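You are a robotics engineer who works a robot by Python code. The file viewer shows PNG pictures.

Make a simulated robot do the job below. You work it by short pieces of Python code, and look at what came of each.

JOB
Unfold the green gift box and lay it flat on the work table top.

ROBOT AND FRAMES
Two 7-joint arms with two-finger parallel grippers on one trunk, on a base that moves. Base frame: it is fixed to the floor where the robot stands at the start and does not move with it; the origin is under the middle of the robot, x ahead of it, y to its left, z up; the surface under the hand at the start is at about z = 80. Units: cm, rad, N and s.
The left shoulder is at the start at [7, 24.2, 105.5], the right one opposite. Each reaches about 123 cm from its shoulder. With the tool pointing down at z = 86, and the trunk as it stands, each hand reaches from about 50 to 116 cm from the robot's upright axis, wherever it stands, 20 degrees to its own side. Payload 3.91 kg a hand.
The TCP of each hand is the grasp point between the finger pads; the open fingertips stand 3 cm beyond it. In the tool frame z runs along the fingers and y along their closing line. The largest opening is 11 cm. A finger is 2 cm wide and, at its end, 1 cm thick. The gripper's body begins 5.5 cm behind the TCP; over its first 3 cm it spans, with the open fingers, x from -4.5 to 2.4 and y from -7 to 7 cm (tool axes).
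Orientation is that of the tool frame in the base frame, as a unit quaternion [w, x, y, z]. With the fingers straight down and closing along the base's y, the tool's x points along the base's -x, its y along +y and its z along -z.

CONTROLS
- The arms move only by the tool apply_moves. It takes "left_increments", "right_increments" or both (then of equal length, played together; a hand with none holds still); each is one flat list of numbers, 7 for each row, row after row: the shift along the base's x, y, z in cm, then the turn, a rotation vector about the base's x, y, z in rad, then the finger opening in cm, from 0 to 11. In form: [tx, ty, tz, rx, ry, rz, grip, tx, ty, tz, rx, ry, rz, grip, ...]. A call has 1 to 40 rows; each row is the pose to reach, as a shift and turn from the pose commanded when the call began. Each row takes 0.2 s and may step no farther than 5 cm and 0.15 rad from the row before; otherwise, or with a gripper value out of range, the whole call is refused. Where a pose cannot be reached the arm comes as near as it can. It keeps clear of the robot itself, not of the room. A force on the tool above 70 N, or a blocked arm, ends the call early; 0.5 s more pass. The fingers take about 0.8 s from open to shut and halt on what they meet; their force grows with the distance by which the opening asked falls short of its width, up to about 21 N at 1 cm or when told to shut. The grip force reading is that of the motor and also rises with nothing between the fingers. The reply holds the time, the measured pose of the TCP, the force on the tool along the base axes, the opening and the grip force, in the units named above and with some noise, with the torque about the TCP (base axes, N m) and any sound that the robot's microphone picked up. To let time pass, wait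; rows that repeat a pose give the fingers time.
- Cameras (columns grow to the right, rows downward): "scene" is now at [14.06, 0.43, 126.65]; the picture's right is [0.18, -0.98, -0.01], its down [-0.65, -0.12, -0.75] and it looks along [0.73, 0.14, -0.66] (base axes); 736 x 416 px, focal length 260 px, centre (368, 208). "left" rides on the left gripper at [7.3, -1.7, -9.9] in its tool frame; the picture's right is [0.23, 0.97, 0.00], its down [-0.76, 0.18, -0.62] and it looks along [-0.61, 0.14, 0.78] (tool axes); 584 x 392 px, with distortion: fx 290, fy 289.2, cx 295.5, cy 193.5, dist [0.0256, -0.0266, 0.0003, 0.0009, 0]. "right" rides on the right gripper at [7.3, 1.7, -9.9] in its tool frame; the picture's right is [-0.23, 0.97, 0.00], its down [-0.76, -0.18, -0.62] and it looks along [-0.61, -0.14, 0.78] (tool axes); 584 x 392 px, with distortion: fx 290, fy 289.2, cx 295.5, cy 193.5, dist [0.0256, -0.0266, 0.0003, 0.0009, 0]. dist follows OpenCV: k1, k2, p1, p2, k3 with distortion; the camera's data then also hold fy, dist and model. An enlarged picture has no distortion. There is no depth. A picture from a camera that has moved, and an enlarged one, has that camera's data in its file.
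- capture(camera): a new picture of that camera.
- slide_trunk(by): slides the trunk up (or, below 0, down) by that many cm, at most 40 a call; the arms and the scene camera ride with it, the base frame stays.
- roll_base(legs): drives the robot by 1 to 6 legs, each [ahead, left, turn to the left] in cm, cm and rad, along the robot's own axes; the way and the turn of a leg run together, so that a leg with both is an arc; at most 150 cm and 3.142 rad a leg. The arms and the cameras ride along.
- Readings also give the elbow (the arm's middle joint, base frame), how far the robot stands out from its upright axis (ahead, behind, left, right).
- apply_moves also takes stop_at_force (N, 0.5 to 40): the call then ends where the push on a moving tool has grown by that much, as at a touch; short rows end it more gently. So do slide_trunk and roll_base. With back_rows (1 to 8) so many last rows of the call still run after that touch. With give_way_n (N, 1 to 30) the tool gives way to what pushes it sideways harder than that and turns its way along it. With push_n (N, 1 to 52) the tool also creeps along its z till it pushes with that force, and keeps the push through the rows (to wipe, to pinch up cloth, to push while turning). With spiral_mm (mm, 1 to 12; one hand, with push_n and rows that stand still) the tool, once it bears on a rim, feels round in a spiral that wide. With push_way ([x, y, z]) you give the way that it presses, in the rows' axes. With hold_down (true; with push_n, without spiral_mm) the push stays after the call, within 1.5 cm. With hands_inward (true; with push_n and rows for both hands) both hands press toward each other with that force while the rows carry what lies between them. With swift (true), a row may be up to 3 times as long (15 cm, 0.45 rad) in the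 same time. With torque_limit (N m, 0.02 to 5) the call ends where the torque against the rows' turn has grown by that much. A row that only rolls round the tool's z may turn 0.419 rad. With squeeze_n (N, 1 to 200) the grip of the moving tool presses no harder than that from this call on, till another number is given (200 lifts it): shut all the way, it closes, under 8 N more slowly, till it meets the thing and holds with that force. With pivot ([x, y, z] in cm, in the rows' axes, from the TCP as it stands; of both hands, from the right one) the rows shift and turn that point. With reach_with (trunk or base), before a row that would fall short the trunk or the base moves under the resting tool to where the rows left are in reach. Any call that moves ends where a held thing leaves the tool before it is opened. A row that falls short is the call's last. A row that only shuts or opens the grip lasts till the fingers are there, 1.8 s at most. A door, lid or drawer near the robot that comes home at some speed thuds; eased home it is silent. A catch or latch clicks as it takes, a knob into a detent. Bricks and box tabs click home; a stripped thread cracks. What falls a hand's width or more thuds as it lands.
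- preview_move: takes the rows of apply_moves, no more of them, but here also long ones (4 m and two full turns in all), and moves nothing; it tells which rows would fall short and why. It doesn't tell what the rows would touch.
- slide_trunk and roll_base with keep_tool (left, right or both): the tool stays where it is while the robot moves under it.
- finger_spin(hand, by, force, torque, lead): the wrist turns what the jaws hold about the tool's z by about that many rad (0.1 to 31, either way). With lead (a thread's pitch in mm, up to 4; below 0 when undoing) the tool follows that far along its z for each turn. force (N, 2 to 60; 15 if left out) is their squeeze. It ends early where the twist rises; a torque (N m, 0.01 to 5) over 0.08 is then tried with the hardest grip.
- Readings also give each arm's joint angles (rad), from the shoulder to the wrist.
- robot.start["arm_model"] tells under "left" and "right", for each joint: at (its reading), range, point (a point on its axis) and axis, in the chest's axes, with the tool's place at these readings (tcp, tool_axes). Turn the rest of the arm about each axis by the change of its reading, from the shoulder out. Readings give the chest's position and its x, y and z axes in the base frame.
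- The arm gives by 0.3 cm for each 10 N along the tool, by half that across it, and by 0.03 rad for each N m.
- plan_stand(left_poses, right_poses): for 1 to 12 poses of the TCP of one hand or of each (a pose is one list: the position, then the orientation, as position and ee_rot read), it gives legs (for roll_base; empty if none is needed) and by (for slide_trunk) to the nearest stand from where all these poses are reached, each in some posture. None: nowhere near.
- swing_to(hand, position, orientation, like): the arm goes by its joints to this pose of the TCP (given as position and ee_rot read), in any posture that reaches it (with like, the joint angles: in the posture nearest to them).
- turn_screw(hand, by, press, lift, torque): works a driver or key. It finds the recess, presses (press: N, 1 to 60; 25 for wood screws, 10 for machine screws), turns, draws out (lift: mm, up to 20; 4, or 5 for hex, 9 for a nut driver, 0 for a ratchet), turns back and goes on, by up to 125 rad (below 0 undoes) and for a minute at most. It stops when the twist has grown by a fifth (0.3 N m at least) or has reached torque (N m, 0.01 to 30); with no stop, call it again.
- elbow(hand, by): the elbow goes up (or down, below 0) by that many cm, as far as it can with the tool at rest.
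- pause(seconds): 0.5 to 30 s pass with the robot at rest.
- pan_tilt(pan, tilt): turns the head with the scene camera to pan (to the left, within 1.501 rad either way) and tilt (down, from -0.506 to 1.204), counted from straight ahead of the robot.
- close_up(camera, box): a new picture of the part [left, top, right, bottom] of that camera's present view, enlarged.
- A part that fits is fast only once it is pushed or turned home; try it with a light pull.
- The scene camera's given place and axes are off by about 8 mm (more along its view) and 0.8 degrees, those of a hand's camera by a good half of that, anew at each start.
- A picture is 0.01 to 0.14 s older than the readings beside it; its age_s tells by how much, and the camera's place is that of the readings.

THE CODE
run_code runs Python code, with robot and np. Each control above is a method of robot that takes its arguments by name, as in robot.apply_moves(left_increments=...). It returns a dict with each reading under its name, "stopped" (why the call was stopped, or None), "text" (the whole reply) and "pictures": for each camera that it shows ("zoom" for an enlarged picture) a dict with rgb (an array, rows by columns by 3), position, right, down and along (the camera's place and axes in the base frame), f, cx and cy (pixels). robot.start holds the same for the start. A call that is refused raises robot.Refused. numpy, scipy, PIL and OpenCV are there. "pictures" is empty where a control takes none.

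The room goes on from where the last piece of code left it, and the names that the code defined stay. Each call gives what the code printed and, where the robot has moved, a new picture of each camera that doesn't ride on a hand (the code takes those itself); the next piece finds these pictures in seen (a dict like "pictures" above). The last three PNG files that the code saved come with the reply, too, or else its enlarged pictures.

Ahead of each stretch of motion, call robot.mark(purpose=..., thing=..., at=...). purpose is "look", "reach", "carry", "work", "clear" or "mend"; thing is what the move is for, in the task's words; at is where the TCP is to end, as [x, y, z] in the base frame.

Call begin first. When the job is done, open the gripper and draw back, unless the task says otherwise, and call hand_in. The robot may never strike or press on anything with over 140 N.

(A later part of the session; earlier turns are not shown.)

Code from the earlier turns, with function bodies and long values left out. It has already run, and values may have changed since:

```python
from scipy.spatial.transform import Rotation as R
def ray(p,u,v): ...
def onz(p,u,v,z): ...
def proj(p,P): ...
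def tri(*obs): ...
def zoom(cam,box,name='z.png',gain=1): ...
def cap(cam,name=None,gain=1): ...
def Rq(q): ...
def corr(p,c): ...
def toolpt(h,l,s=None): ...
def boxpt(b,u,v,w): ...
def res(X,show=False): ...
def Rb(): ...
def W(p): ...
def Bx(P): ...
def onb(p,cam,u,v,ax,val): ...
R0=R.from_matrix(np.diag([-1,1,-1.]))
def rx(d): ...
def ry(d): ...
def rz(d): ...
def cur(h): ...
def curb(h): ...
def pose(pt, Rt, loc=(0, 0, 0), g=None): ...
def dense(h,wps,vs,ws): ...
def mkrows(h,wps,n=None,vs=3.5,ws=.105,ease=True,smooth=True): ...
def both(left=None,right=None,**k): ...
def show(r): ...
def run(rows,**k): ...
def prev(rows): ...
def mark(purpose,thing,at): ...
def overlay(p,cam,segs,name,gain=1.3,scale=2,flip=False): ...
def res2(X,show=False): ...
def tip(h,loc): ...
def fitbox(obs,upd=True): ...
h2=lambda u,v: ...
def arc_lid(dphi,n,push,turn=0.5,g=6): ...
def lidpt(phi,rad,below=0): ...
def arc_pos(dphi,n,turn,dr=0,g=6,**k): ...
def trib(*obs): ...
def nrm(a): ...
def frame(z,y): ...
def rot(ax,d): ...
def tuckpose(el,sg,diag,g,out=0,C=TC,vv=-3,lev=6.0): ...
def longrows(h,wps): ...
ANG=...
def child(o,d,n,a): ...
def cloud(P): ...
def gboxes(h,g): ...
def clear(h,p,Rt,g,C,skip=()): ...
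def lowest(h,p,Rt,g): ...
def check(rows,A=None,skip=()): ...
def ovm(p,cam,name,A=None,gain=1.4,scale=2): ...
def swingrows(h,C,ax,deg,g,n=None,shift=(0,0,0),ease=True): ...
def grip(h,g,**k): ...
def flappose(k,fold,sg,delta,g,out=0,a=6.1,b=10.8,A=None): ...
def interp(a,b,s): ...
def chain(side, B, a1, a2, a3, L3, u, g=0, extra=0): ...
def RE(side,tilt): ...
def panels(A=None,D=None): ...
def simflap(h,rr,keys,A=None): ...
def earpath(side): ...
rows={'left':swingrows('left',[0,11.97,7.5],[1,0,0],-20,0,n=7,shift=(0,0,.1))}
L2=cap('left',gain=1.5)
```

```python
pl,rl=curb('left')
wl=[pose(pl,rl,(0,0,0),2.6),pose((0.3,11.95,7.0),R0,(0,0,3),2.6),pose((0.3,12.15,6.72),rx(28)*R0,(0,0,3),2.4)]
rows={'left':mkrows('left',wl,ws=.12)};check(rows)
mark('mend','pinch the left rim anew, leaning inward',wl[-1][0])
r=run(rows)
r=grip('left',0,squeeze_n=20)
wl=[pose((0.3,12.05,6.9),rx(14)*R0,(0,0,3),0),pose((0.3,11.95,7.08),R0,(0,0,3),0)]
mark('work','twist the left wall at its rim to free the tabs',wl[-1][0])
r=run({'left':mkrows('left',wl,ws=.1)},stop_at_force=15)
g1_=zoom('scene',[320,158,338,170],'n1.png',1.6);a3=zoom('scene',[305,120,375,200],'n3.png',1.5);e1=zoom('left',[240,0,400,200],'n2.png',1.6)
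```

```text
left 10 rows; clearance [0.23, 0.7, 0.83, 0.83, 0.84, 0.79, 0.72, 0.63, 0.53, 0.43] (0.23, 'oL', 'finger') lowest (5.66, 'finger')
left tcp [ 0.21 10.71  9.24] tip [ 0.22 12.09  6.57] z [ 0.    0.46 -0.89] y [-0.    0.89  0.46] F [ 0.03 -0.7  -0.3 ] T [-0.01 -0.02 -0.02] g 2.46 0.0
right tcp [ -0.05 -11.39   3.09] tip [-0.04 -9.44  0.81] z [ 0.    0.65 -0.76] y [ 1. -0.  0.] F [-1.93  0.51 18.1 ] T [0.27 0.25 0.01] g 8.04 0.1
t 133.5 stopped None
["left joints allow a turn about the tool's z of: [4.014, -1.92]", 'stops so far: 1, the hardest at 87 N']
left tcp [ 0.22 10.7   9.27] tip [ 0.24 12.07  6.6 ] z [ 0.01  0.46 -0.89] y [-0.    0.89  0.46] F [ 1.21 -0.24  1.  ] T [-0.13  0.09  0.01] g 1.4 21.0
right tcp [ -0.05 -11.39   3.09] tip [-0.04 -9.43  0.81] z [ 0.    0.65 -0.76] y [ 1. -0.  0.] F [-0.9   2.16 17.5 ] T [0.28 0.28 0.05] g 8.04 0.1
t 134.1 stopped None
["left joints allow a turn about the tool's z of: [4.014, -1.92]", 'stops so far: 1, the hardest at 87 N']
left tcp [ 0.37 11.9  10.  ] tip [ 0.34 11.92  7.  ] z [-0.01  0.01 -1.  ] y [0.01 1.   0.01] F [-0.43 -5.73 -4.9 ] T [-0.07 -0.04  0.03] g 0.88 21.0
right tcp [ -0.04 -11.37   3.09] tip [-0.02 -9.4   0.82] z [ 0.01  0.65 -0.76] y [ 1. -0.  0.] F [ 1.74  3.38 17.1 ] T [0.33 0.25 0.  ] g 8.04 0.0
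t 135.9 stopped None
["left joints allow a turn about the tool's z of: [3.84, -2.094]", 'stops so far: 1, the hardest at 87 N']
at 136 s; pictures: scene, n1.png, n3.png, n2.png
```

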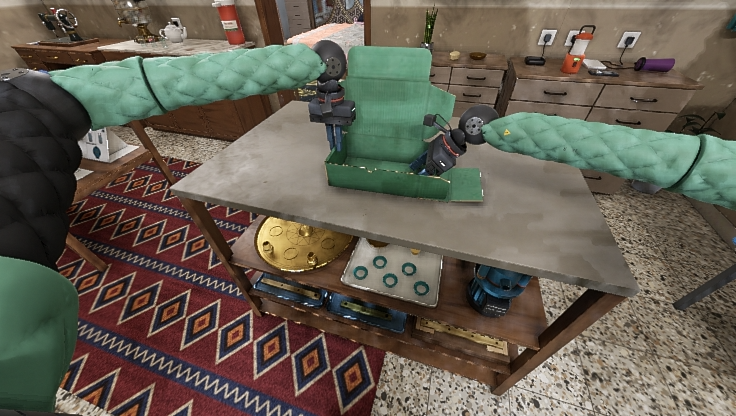

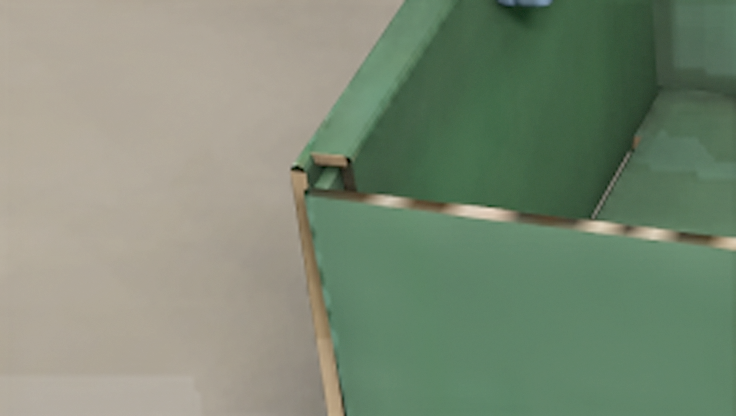

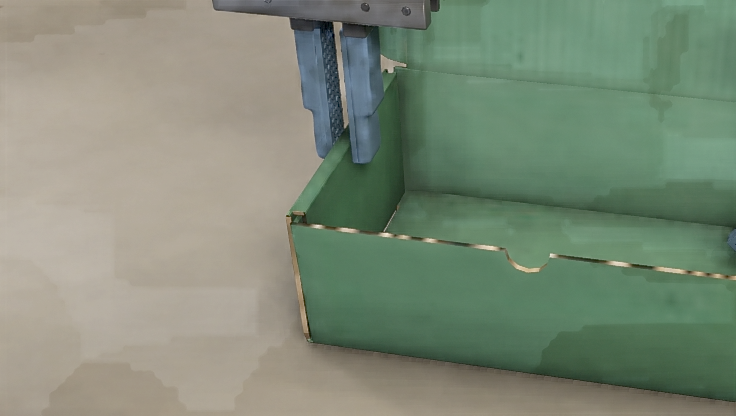

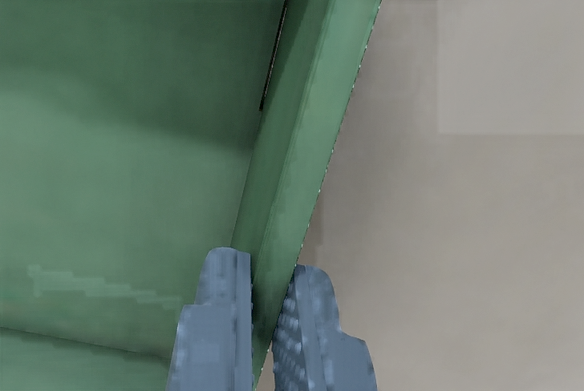

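```python
rows={'left':swingrows('left',[0,11.78,7.6],[1,0,0],-18,0,n=7,shift=(0,-.12,-.05))}
mark('work','twist the left wall at its rim to free the tabs',cur('left')[0]+rows['left'][-1,:3])
r=run(rows,stop_at_force=15)
g1_=zoom('scene',[320,158,338,170],'n1.png',1.6);a3=zoom('scene',[305,120,375,200],'n3.png',1.5);e1=zoom('left',[240,0,400,200],'n2.png',1.6)
```

```text
left tcp [ 0.39 12.69  9.91] tip [ 0.37 11.81  7.04] z [-0.01 -0.29 -0.96] y [ 0.    0.96 -0.29] F [ 0.18  2.61 -1.4 ] T [ 0.31  0.13 -0.06] g 1.09 20.9
right tcp [ -0.04 -11.38   3.08] tip [-0.02 -9.41  0.81] z [ 0.01  0.65 -0.76] y [ 1. -0.  0.] F [ 2.35  3.21 18.7 ] T [ 0.34  0.27 -0.07] g 8.04 0.0
t 137.6 stopped None
["left joints allow a turn about the tool's z of: [3.84, -2.269]", 'stops so far: 1, the hardest at 87 N']
at 138 s; pictures: scene, n1.png, n3.png, n2.png
```

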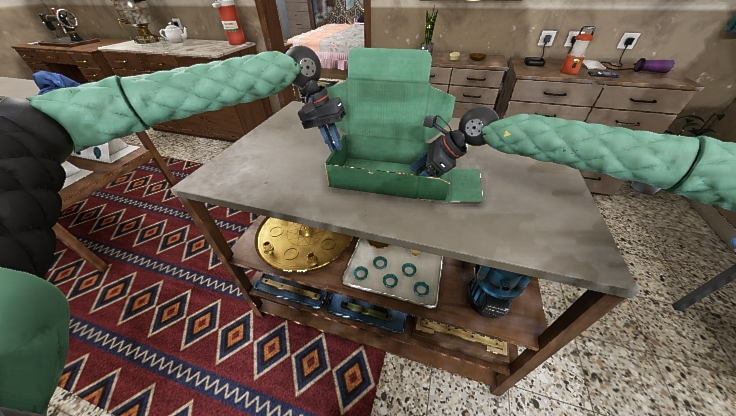

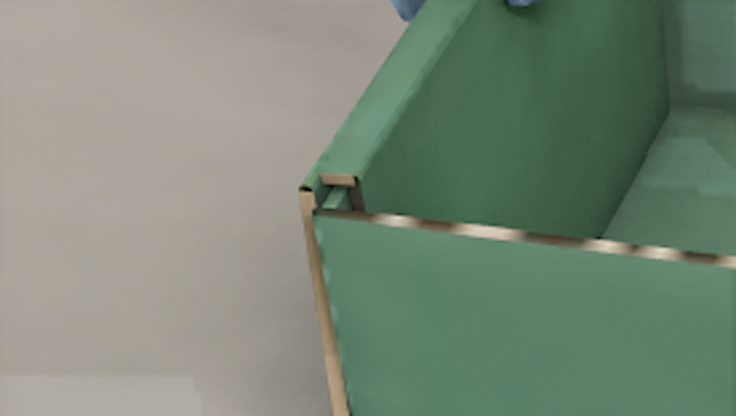

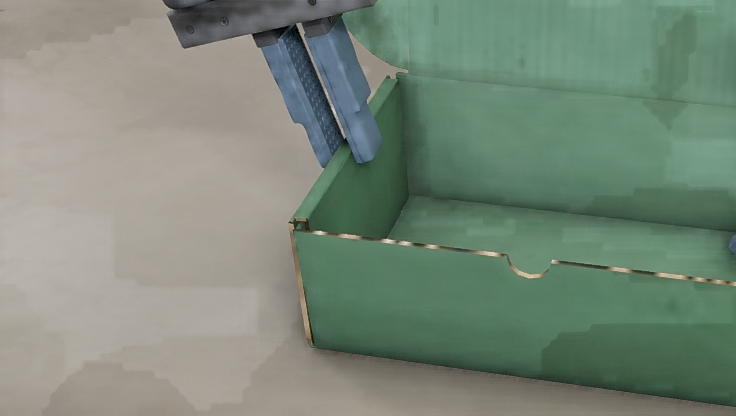

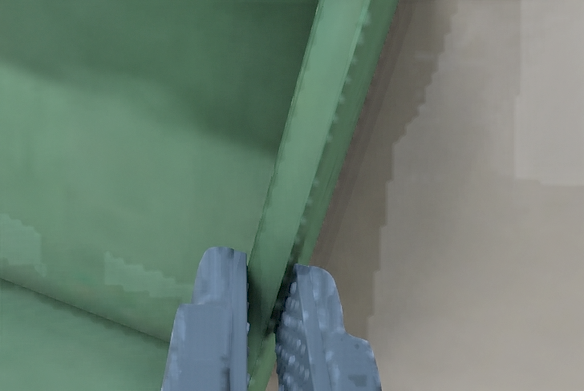

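```python
pl,rl=curb('left');pr,rr=curb('right')
wl=[pose(pl,rl,(0,0,0),2.6),pose((0.2,11.95,6.6),R0,(0,0,3),2.6),pose((0.2,11.95,5.2),R0,(0,0,3),2.4)]
wr=[pose(pr+[0,1,1.3],rr,(0,0,0),7),pose((0,2,2.2),RE(-1,49),(0,0,3),6),pose((0,6.2,1.25),RE(-1,52),(0,0,3),6)]
rows=both(wl,wr,vs=2.5);check(rows,skip=('base',));_=prev(rows)
def handgap(pl,rl,gl,pr,rr,gr):
    pts=[]
    for nm,a,b,c in gboxes('left',gl):
        g=np.stack(np.meshgrid(np.linspace(*a,6),np.linspace(*b,8),np.linspace(*c,6)),-1).reshape(-1,3);pts.append(pl+rl.apply(g))
    return clear('right',pr,rr,gr,{'left hand':np.vstack(pts)})
def gapw(a,b): return handgap(Bx(a[0]),Rb().inv()*a[1],a[2],Bx(b[0]),Rb().inv()*b[1],b[2])
print(gapw(wl[-1],wr[-1]))
```

```text
left 9 rows; clearance [0.0, 0.59, 0.77, 0.79, 0.77, 0.75, 0.79, 0.82, 0.75] (0.0, 'oL', 'finger') lowest (5.2, 'finger')
right 9 rows; clearance [0.38, 0.51, 0.66, 0.86, 1.01, 1.01, 0.98, 0.94, 0.9] (0.38, 'eFR', 'body') lowest (0.46, 'finger')
every row is in reach
(1.89, 'left hand', 'cam')
at 138 s; pictures: scene
```

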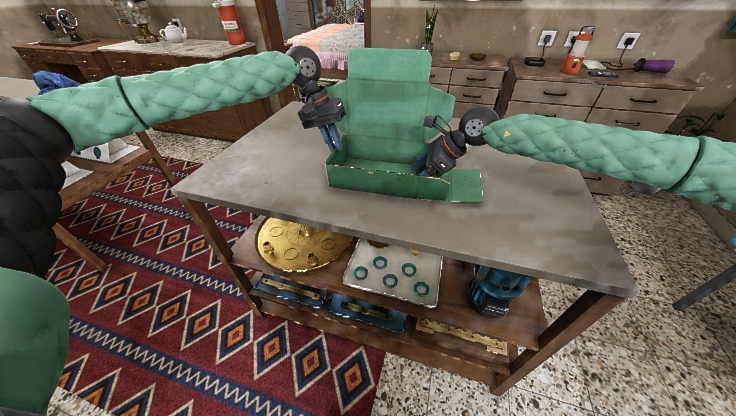

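```python
mark('mend','hold the floor near the left wall and pinch that wall deeper',wr[-1][0])
r=run(rows)
print(r['right_elbow'])
r=run({'right':np.tile([0,0,0,0,0,0,6],(5,1))},push_n=46,push_way=[0,0,-1],hold_down=True)
R2=cap('right',gain=1.6);L2=cap('left',gain=1.6);a3=zoom('scene',[300,100,440,210],'n3.png',1.5)
```

```text
left tcp [ 0.27 11.87  8.3 ] tip [ 0.28 11.84  5.3 ] z [ 0.   -0.01 -1.  ] y [-0.    1.   -0.01] F [-0.01  0.2   0.5 ] T [ 0.01 -0.02  0.  ] g 2.37 0.0
right tcp [0.04 3.69 2.86] tip [0.04 6.06 1.01] z [-0.    0.79 -0.62] y [1. 0. 0.] F [-0.4   0.08 12.2 ] T [ 0.18  0.1  -0.01] g 5.99 0.0
t 140.0 stopped None
["left joints allow a turn about the tool's z of: [3.84, -2.094]", "right joints allow a turn about the tool's z of: [5.061, -2.443]", 'stops so far: 1, the hardest at 87 N']
[56.63, -45.41, 97.31]
left tcp [ 0.08 11.77  8.17] tip [ 0.1  11.72  5.17] z [ 0.01 -0.01 -1.  ] y [-0.    1.   -0.01] F [ 0.04 -0.9   0.6 ] T [ 0.01 -0.02  0.01] g 2.37 0.0
right tcp [-0.01  3.76  2.69] tip [-0.01  6.18  0.91] z [ 0.    0.81 -0.59] y [1. 0. 0.] F [ 1.    2.25 47.2 ] T [0.89 0.32 0.  ] g 5.99 0.0
t 141.3 stopped None
["right joints allow a turn about the tool's z of: [5.236, -2.443]", 'stops so far: 1, the hardest at 87 N']
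at 141 s; pictures: scene, right.png, left.png, n3.png
```

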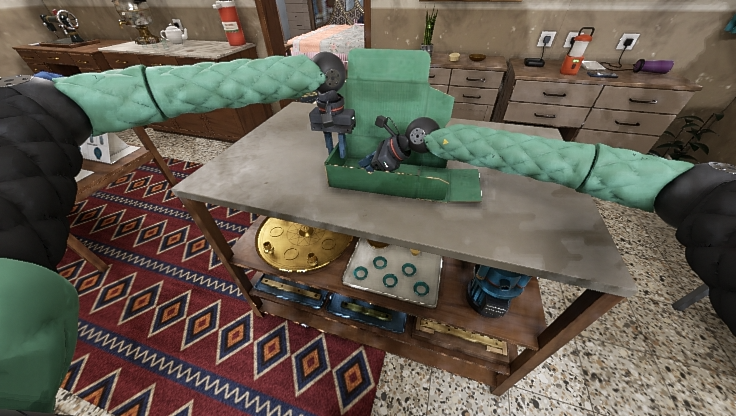

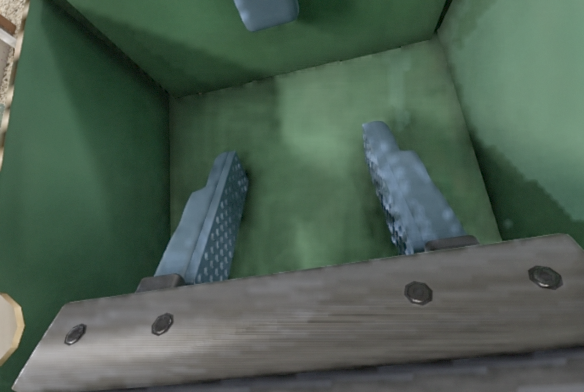

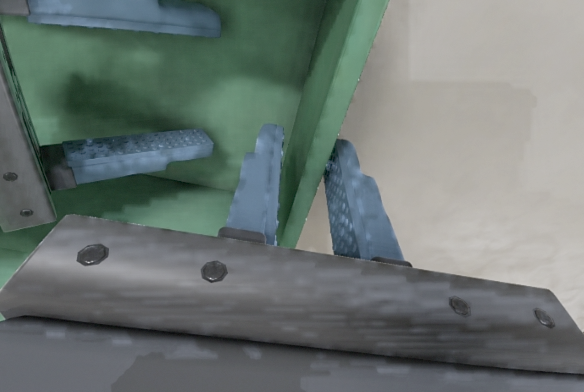

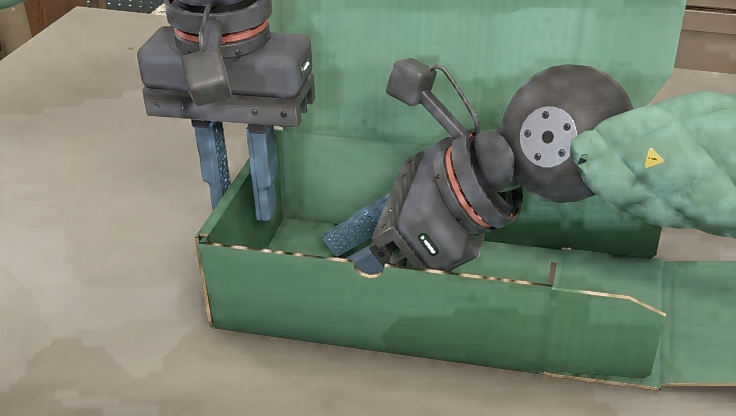

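```python
vs_=[onb(L2,'left',*uv,2,7.95) for uv in ((388,2),(356,2))];print(vs_)
t0_=zoom('right',[330,30,440,75],'n1.png',2.2)
dv=float(np.clip(np.mean([p[1] for p in vs_])-tip('left',(0,0,1))[1],-.4,.4));print(dv)
mark('work','draw the left inner wall up out of its slots',cur('left')[0]+[0,0,1.6])
r=run({'left':np.array([np.r_[Rb().apply([0,dv,0]),0,0,0,0]]*2)},squeeze_n=21)
t1_=zoom('right',[330,30,440,75],'n2.png',2.2)
r=run({'left':np.array([[0,0,z,0,0,0,0] for z in (.3,.6,.9,1.2,1.4,1.6,1.8,2.0,2.2,2.4)])},stop_at_force=38)
t2_=zoom('right',[330,30,440,75],'n3.png',2.2)
```

```text
[array([-6.67, 12.61,  7.95]), array([-6.46, 11.72,  7.95])]
0.4
left tcp [ 0.13 12.08  8.32] tip [ 0.15 12.05  5.32] z [ 0.01 -0.01 -1.  ] y [ 0.    1.   -0.01] F [-0.33 -3.62 -0.5 ] T [ 0.1   0.03 -0.06] g 0.92 20.9
right tcp [-0.01  3.73  2.69] tip [-0.01  6.15  0.91] z [ 0.    0.81 -0.59] y [1. 0. 0.] F [ 0.36  0.92 47.2 ] T [ 0.87  0.34 -0.02] g 5.99 0.0
t 141.8 stopped None
["left joints allow a turn about the tool's z of: [3.84, -2.094]", 'stops so far: 1, the hardest at 87 N']
left tcp [-0.02 12.03  9.41] tip [-0.02 12.    6.41] z [ 0.   -0.01 -1.  ] y [ 0.    1.   -0.01] F [ -1.93  -5.9  -29.3 ] T [-0.05  0.01 -0.06] g 0.91 20.4
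right tcp [0.03 3.75 2.69] tip [0.02 6.16 0.9 ] z [-0.   0.8 -0.6] y [1. 0. 0.] F [-0.89 -0.24 45.9 ] T [0.87 0.3  0.03] g 5.99 0.2
t 144.3 stopped None
["left joints allow a turn about the tool's z of: [3.84, -2.094]", 'stops so far: 1, the hardest at 87 N']
at 144 s; pictures: scene, n1.png, n2.png, n3.png
```

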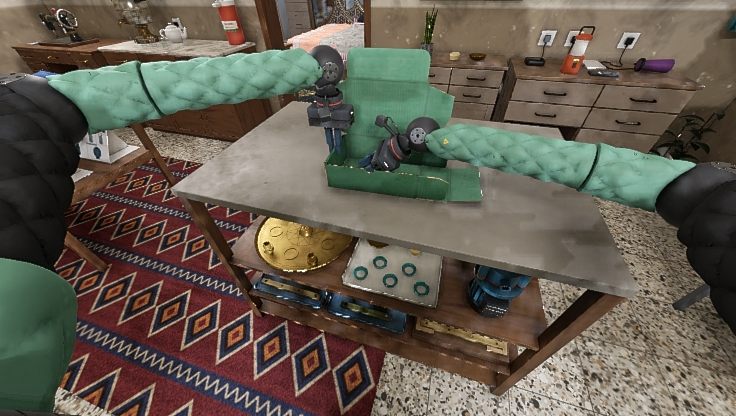

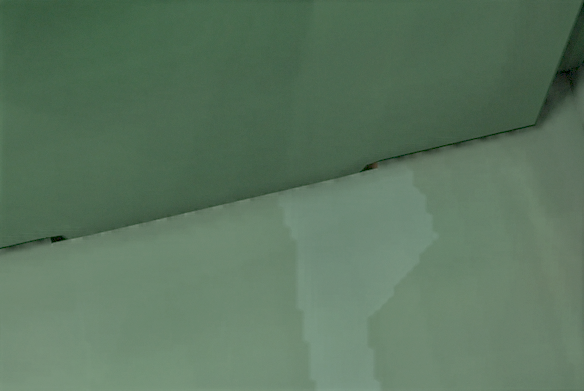

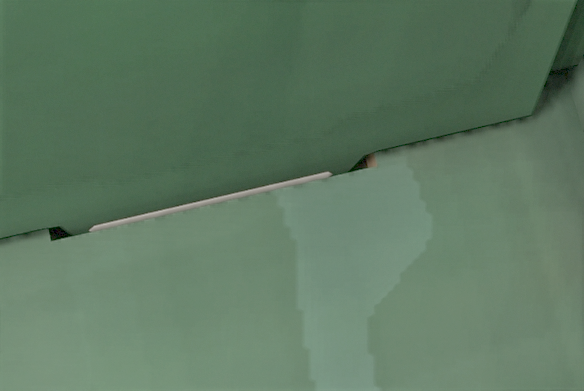

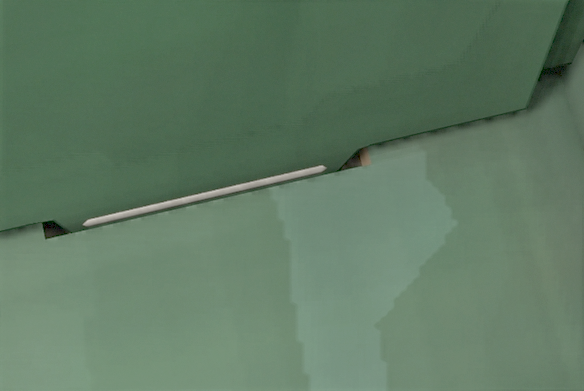

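```python
mark('work','twist the left wall at its rim to free the tabs',cur('left')[0]+[0,.8,.4])
sw=swingrows('left',[0,11.9,7.1],[1,0,0],-16,0,n=8,ease=False)
s=np.arange(1,9)/8
sw[:,2]+=0.35-1.3*s
sw[:,:3]+=np.outer(s,Rb().apply([0,-.25,0]))
rows=np.r_[[[0,0,.18,0,0,0,0],[0,0,.35,0,0,0,0]],sw]
r=run({'left':rows},stop_at_force=40)
t3_=zoom('right',[300,20,450,110],'n1.png',2.0);a3=zoom('scene',[305,120,375,200],'n3.png',1.5)
```

```text
left tcp [ 0.01 12.71  9.72] tip [-0.   11.88  6.84] z [-0.   -0.28 -0.96] y [ 0.    0.96 -0.28] F [-5.08  5.87 -2.9 ] T [ 0.49  0.16 -0.13] g 1.14 21.7
right tcp [-0.04  3.74  2.7 ] tip [-0.04  6.15  0.91] z [-0.   0.8 -0.6] y [1. 0. 0.] F [ 0.37  0.62 46.3 ] T [ 0.79  0.34 -0.05] g 5.99 0.0
t 146.8 stopped None
["left joints allow a turn about the tool's z of: [3.84, -2.269]", 'stops so far: 1, the hardest at 87 N']
at 147 s; pictures: scene, n1.png, n3.png
```

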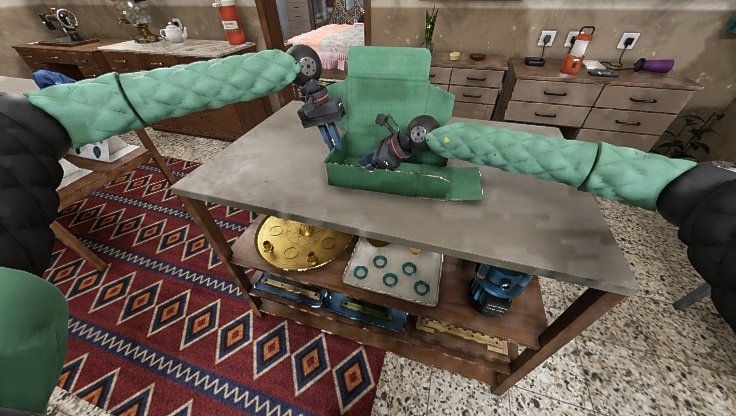

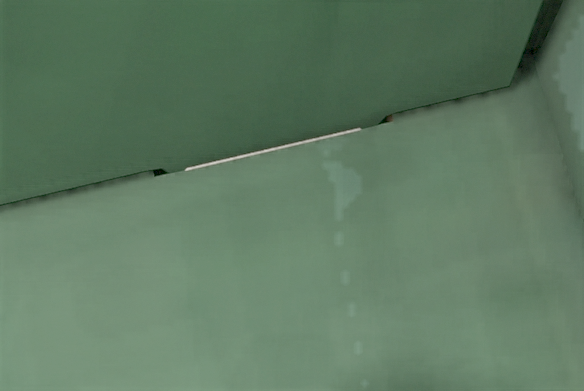

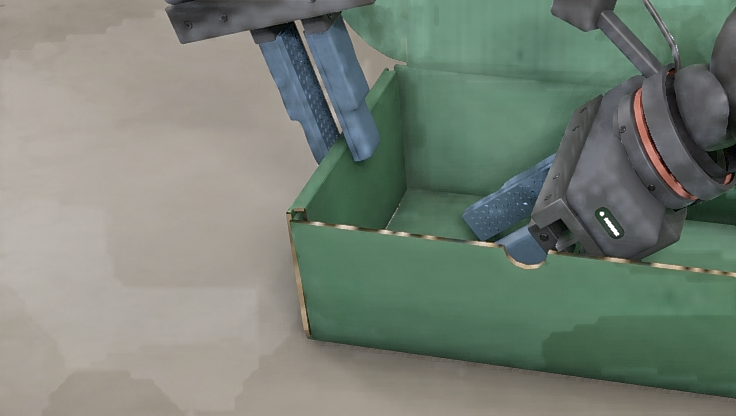

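```python
pl,rl=curb('left');pr,rr=curb('right')
RB=rx(-42)*R0;RP=RE(-1,58);leadR=(1,0,3)
wl=[pose(pl,rl,(0,0,0),2.6),pose((0,12.5,9.3),rx(-28)*R0,(0,0,3),2.2),pose((0,13.0,8.9),RB,(0,0,3),0),pose((0,12.72,8.3),RB,(0,0,3),0)]
wr=[pose(pr+[0,0,2.2],rr,(0,0,0),6.5),pose((0,9.5,6.0),RP,leadR,7),pose((0,11.25,6.5),RP,leadR,7)]
rows=both(wl,wr,vs=1.8);check(rows,skip=('base',));print(gapw(wl[-1],wr[-1]),gapw(wl[1],wr[1]));_=prev(rows)
for h in rows: print(h,rows[h][:,6])
```

```text
left 8 rows; clearance [0.28, 0.66, 0.81, 1.38, 1.43, 1.41, 1.25, 0.53] (0.28, 'oL', 'finger') lowest (6.31, 'finger')
right 8 rows; clearance [0.89, 0.96, 1.0, 1.04, 1.09, 1.1, 1.13, 0.45] (0.45, 'iL', 'finger') lowest (0.91, 'finger')
(3.41, 'left hand', 'finger') (4.92, 'left hand', 'finger')
every row is in reach
left [1.64 2.53 2.38 2.22 1.51 0.8  0.17 0.  ]
right [6.16 6.36 6.56 6.72 6.88 7.   7.   7.  ]
at 147 s; pictures: scene
```

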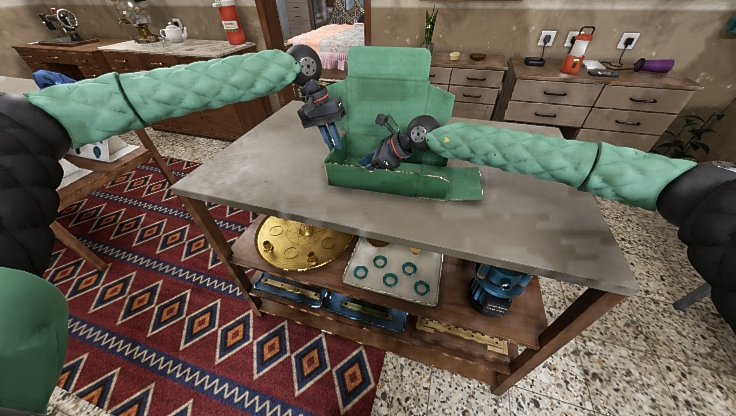

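```python
mark('mend','take the left wall between both hands to lift its inner wall',wr[-1][0])
r=grip('left',2.6)
wl=[pose((0,12.4,9.2),rx(-26)*R0,(0,0,3),2.4),pose((0,13.1,9.0),RB,(0,0,3),0),pose((0,12.85,8.45),RB,(0,0,3),0)]
wr=[pose(pr+[0,0,2.8],rr,(0,0,0),6.5),pose((0,9.3,7.0),RP,leadR,7),pose((0,10.9,7.9),RP,leadR,7)]
rows=both(wl,wr,vs=1.5)
r=run(rows)
print(tip('right',leadR))
R2=cap('right',gain=1.6);L2=cap('left',gain=1.6);a3=zoom('scene',[300,100,400,200],'n3.png',1.5)
```

```text
left tcp [ 0.1  12.79  9.65] tip [ 0.11 11.93  6.77] z [ 0.   -0.29 -0.96] y [-0.    0.96 -0.29] F [ 0.49  0.22 -0.7 ] T [-0.01  0.02 -0.03] g 2.63 0.0
right tcp [-0.03  3.72  2.7 ] tip [-0.04  6.13  0.91] z [-0.   0.8 -0.6] y [1. 0. 0.] F [ 0.3   0.01 44.6 ] T [0.81 0.35 0.06] g 5.99 0.0
t 148.8 stopped None
["left joints allow a turn about the tool's z of: [3.84, -2.269]", 'stops so far: 1, the hardest at 87 N']
left tcp [ 0.03 14.7  10.45] tip [ 0.03 12.7   8.21] z [ 0.   -0.67 -0.75] y [ 0.    0.75 -0.67] F [ 0.69  0.23 -0.1 ] T [ 0.   -0.02 -0.03] g 0.0 15.1
right tcp [-0.01  7.84  6.66] tip [-0.02 10.31  4.96] z [-0.    0.83 -0.57] y [1. 0. 0.] F [-0.49 -0.32 -1.  ] T [ 0.   -0.01  0.03] g 6.97 0.0
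t 151.5 stopped None
["left joints allow a turn about the tool's z of: [3.665, -2.967]", "right joints allow a turn about the tool's z of: [5.236, -2.618]", 'stops so far: 1, the hardest at 87 N']
[-0.02 10.88  5.79]
at 151 s; pictures: scene, right.png, left.png, n3.png
```

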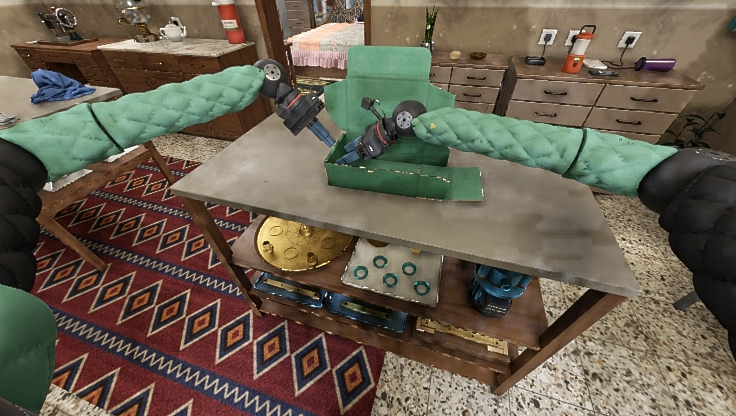

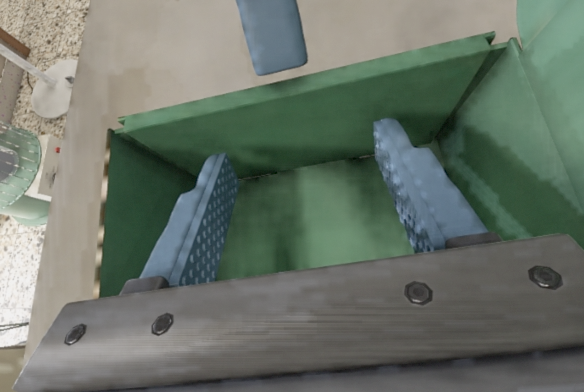

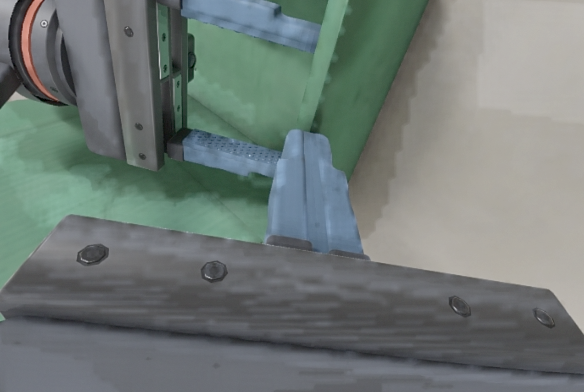

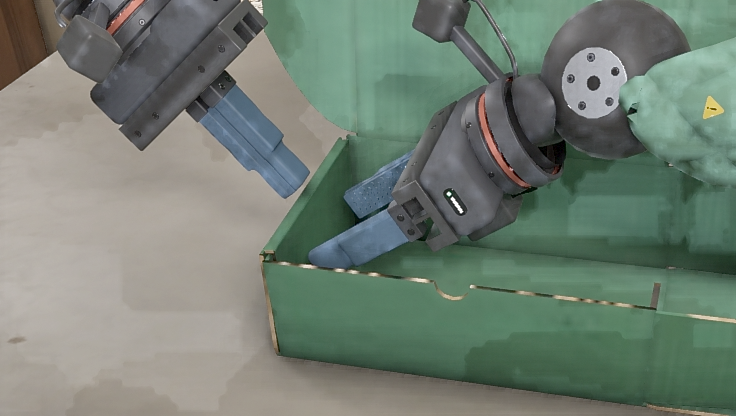

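```python
for uv in ((119,118),(495,32),(122,126),(490,46)): print(onb(R2,'right',*uv,2,7.95))
for uv in ((349,2),(314,120),(329,2),(301,120)): print(onb(L2,'left',*uv,2,7.95))
```

```text
[-8.08 12.72  7.95]
[ 8.09 12.53  7.95]
[-7.89 12.25  7.95]
[ 7.73 11.96  7.95]
[-6.22 12.69  7.95]
[-1.42 12.65  7.95]
[-6.01 11.8   7.95]
[-1.07 11.93  7.95]
at 151 s; pictures: none, as the robot has not moved
```

```python
V=Rb().apply([0,1,0]);U=Rb().apply([1,0,0])
wl=[pose((0,12.55,7.95),RB,(0,0,3),0)];wr=[pose((0,11.75,6.5),RP,leadR,7)]
mark('work','drag the left inner wall up out of its slots',wr[0][0]+[0,0,1.2])
r=run(both(wl,wr,vs=.5),stop_at_force=10)
r=run({'left':np.tile([0,0,0,0,0,0,0],(3,1))},push_n=16,push_way=[0,0,-1],hold_down=True)
print(tip('right',leadR))
r=run({'right':np.tile([0,0,0,0,0,0,7],(5,1))},push_n=30,push_way=[float(x) for x in V])
print(tip('right',leadR))
R2=cap('right',gain=1.6);a3=zoom('scene',[300,100,400,200],'n3.png',1.5)
```

```text
left tcp [-0.02 14.61 10.3 ] tip [-0.04 12.61  8.07] z [-0.01 -0.67 -0.74] y [-0.    0.74 -0.67] F [-0.7  -0.03  0.3 ] T [ 0.01  0.02 -0.02] g 0.0 15.3
right tcp [-0.01  8.72  7.29] tip [ 0.01 11.27  5.71] z [ 0.    0.85 -0.53] y [ 1.   -0.01  0.  ] F [0.1 0.  0.4] T [ 0.01 -0.01 -0.01] g 6.97 0.0
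t 152.7 stopped None
["left joints allow a turn about the tool's z of: [3.665, -2.967]", "right joints allow a turn about the tool's z of: [5.236, -2.618]", 'stops so far: 1, the hardest at 87 N']
left tcp [-0.   14.66 10.09] tip [-0.01 12.63  7.88] z [-0.   -0.68 -0.74] y [ 0.    0.74 -0.68] F [ 1.01 -0.15 16.7 ] T [-0.31  0.09 -0.01] g 0.0 15.3
right tcp [-0.13  8.74  7.33] tip [-0.11 11.29  5.74] z [ 0.01  0.85 -0.53] y [ 1.   -0.01  0.  ] F [ 0.25 -0.99 -0.5 ] T [-0.03 -0.    0.03] g 6.97 0.0
t 153.5 stopped None
["left joints allow a turn about the tool's z of: [3.665, -2.967]", 'stops so far: 1, the hardest at 87 N']
[-0.11 11.82  6.59]
left tcp [ 0.03 15.3  10.12] tip [ 0.03 13.29  7.89] z [ 0.   -0.67 -0.74] y [ 0.    0.74 -0.67] F [ 0.81 21.26 15.6 ] T [ 0.18  0.06 -0.09] g 0.0 15.2
right tcp [-0.08  9.41  7.41] tip [-0.07 11.94  5.8 ] z [ 0.    0.84 -0.54] y [ 1. -0.  0.] F [ -4.62 -25.44  -0.8 ] T [-0.15 -0.04  0.14] g 6.96 0.1
t 154.8 stopped None
["right joints allow a turn about the tool's z of: [5.236, -2.618]", 'stops so far: 1, the hardest at 87 N']
[-0.06 12.47  6.64]
at 155 s; pictures: scene, right.png, n3.png
```

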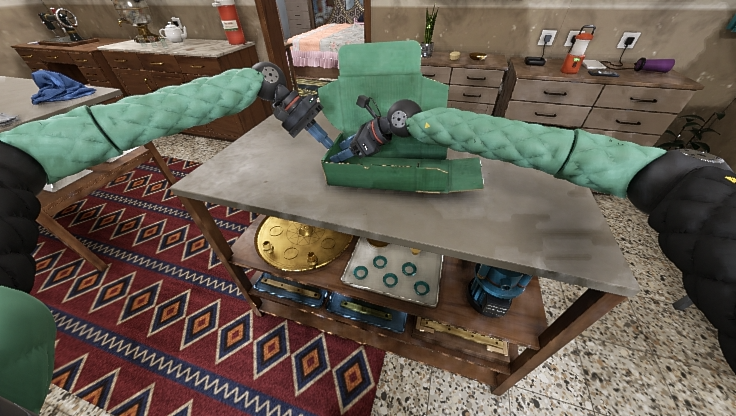

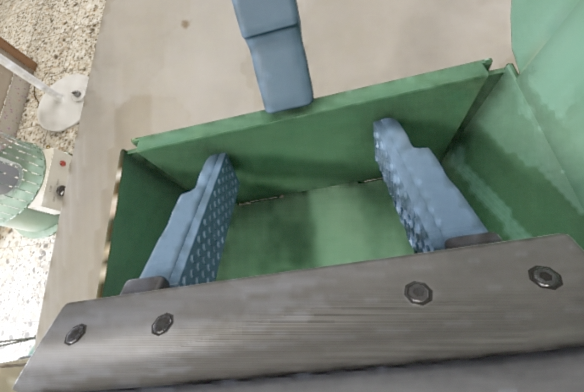

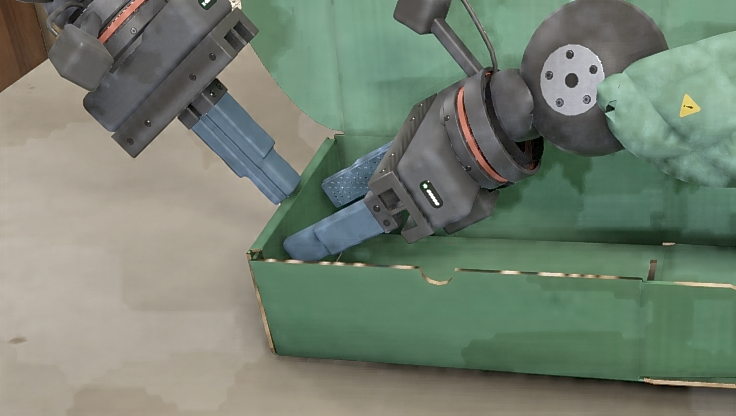

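```python
n=9;s=np.arange(1,n+1)/n
rowsL=np.array([np.r_[Rb().apply([0,-.65*min(1,3*x),-.35*min(1,2*x)]),0,0,0,0] for x in s])
rowsR=np.array([np.r_[Rb().apply([.1*min(1,3*x),0,1.7*max(0,(x-.15)/.85)]),0,0,0,7] for x in s])
r=run({'left':rowsL,'right':rowsR},stop_at_force=36)
print(tip('right',leadR))
R2=cap('right',gain=1.6);t3_=zoom('right',[220,150,400,230],'n1.png',2.0);a3=zoom('scene',[305,120,375,200],'n3.png',1.5)
```

```text
left tcp [ 0.25 15.17 10.03] tip [ 0.25 13.16  7.8 ] z [-0.   -0.67 -0.74] y [ 0.    0.74 -0.67] F [ 1.71 29.81 21.6 ] T [ 0.17  0.08 -0.11] g 0.0 15.3
right tcp [0.22 9.34 8.22] tip [ 0.23 11.83  6.55] z [ 0.    0.83 -0.56] y [ 1.   -0.01 -0.  ] F [  0.41 -30.21 -19.9 ] T [-0.83 -0.08  0.23] g 6.97 0.2
t 157.0 stopped None
["left joints allow a turn about the tool's z of: [3.665, -2.967]", "right joints allow a turn about the tool's z of: [5.236, -2.618]", 'stops so far: 1, the hardest at 87 N']
[ 0.23 12.39  7.38]
at 157 s; pictures: scene, right.png, n1.png, n3.png
```

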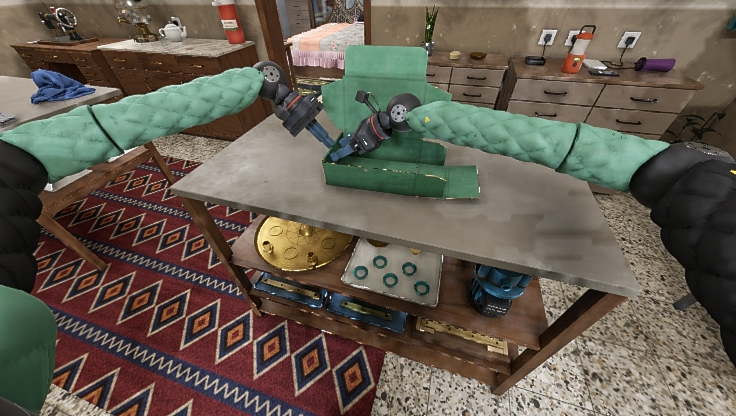

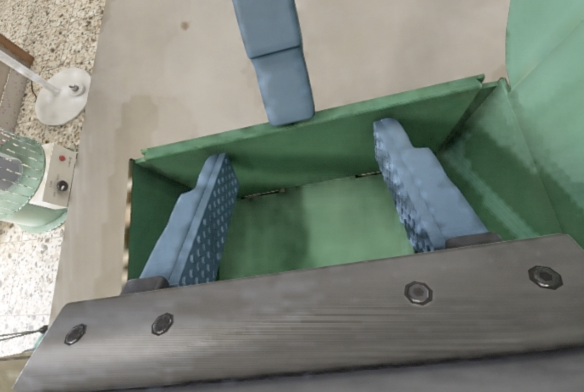

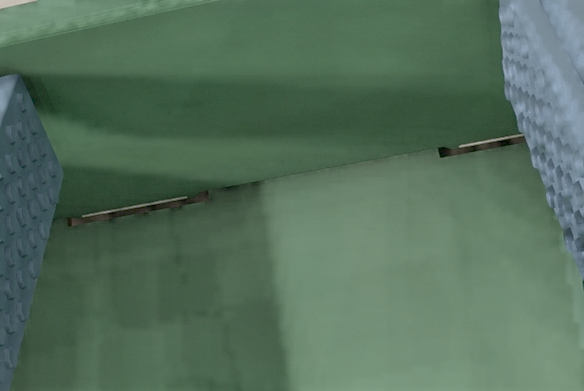

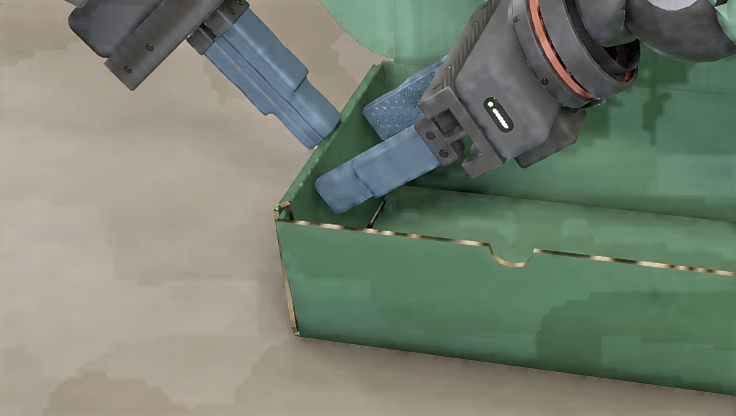

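```python
r=run({'right':np.array([[0,0,z,0,0,0,7] for z in (.15,.3,.45,.6,.72,.8)])},stop_at_force=15)
print(tip('right',leadR))
R2=cap('right',gain=1.6);t3_=zoom('right',[220,150,400,260],'n1.png',2.0);a3=zoom('scene',[305,120,375,200],'n3.png',1.5)
```

```text
left tcp [ 0.27 15.14  9.99] tip [ 0.27 13.13  7.76] z [ 0.   -0.67 -0.74] y [ 0.    0.74 -0.67] F [0.24 3.51 2.1 ] T [ 0.07  0.02 -0.01] g 0.0 15.2
right tcp [0.27 9.33 9.29] tip [ 0.28 11.84  7.63] z [ 0.01  0.83 -0.55] y [ 1.   -0.01  0.  ] F [ 0.59 -3.98  0.2 ] T [-0.05 -0.01 -0.01] g 6.97 0.1
t 158.7 stopped stopped in row 6 (right hand): the force on the tool changed by as much as was asked; the commanded pose now lies on the row's line, as far along as the tool got
["right joints allow a turn about the tool's z of: [5.236, -2.618]", 'stops so far: 1, the hardest at 87 N', "stopped in row 6 (right hand): the force on the tool changed by as much as was asked; the commanded pose now lies on the row's line, as far along as the tool got"]
[ 0.29 12.39  8.47]
at 159 s; pictures: scene, right.png, n1.png, n3.png
```

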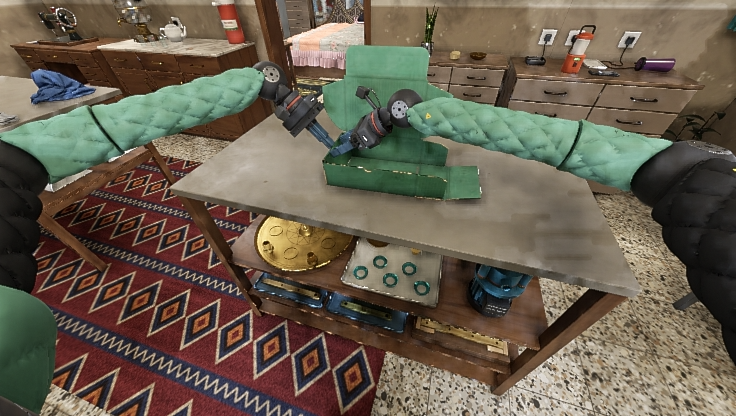

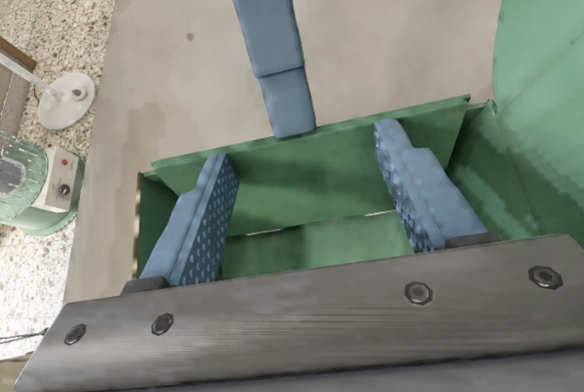

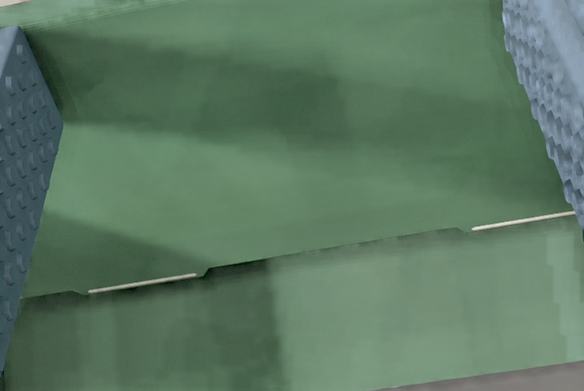

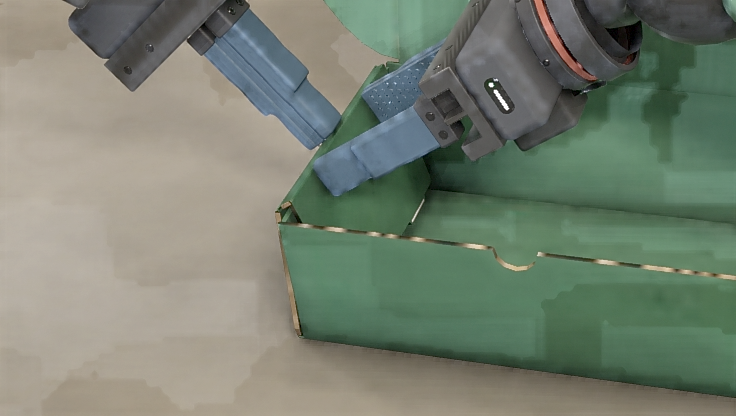

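```python
ANG.update(oL=87,rL=55,iL=88)
pl,rl=curb('left');pr,rr=curb('right')
RF=ry(-4)*RE(-1,35)
wl=[pose(pl+[0,1.2,1.6],rl,(0,0,0),2),pose((0.8,13.3,11.8),rx(-15)*R0,(0,0,3),8),pose((1.3,11,11),rx(12)*R0,(0,0,3),11)]
wr=[pose(pr+[0,-3,1.5],rr,(0,0,0),6),pose((-2,-2,11),RE(-1,50),(0,0,3),4.5),pose((-8.5,-12.2,10.3),RF,(0,0,3),3.5)]
rows=both(wl,wr);check(rows);_=prev(rows)
def gaprows(rows):
    o=[]
    for a,b in zip(rows['left'],rows['right']):
        o.append(handgap(Bx(cur('left')[0]+a[:3]),Rb().inv()*R.from_rotvec(a[3:6])*cur('left')[1],a[6],Bx(cur('right')[0]+b[:3]),Rb().inv()*R.from_rotvec(b[3:6])*cur('right')[1],b[6])[0])
    print('hand gap',o)
gaprows(rows)
```

```text
left 13 rows; clearance [2.01, 2.67, 3.31, 3.95, 4.46, 4.89, 4.87, 4.81, 4.77, 4.72, 4.52, 4.32, 4.14] (2.01, 'rL', 'finger') lowest (7.93, 'finger')
right 13 rows; clearance [1.25, 1.39, 1.62, 2.03, 2.6, 3.29, 3.82, 3.21, 2.53, 2.03, 1.94, 2.07, 2.48] (1.25, 'lid', 'body') lowest (7.57, 'finger')
every row is in reach
hand gap [3.12, 3.94, 4.98, 6.09, 7.26, 8.45, 9.62, 10.97, 12.16, 13.1, 12.9, 12.74, 12.79]
at 159 s; pictures: scene
```

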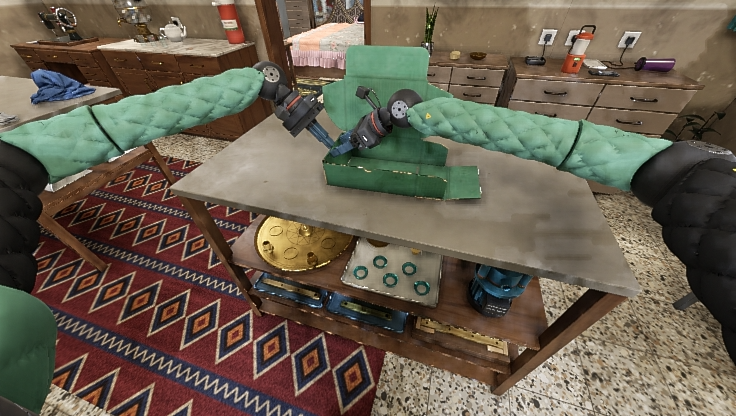

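```python
wr[1]=pose((-2,-3,12),RE(-1,50),(0,0,3),4.5)
rows=both(wl,wr)
mark('reach','front wall and left inner wall of the green gift box',wl[-1][0])
r=run(rows)
R2=cap('right',gain=1.5);L2=cap('left',gain=1.5);a3=zoom('scene',[300,100,500,220],'n3.png',1.4)
ovm(L2,'left','o1.png',gain=1.6);ovm(R2,'right','o2.png',gain=1.6);ovm(a3,'scene','o3.png')
```

```text
left tcp [ 1.33 10.29 14.06] tip [ 1.33 10.92 11.12] z [-0.    0.21 -0.98] y [-0.    0.98  0.21] F [-0.43  0.58 -0.6 ] T [ 0.   -0.03  0.  ] g 10.95 0.2
right tcp [ -8.61 -13.9   12.74] tip [ -8.43 -12.18  10.28] z [ 0.06  0.57 -0.82] y [1.   0.   0.07] F [ 0.61 -0.27  1.1 ] T [-0.02 -0.03 -0.03] g 3.48 0.0
t 162.2 stopped None
["left joints allow a turn about the tool's z of: [3.84, -1.92]", "right joints allow a turn about the tool's z of: [3.316, -2.618]", 'stops so far: 1, the hardest at 87 N']
at 162 s; pictures: scene, o1.png, o2.png, o3.png
```

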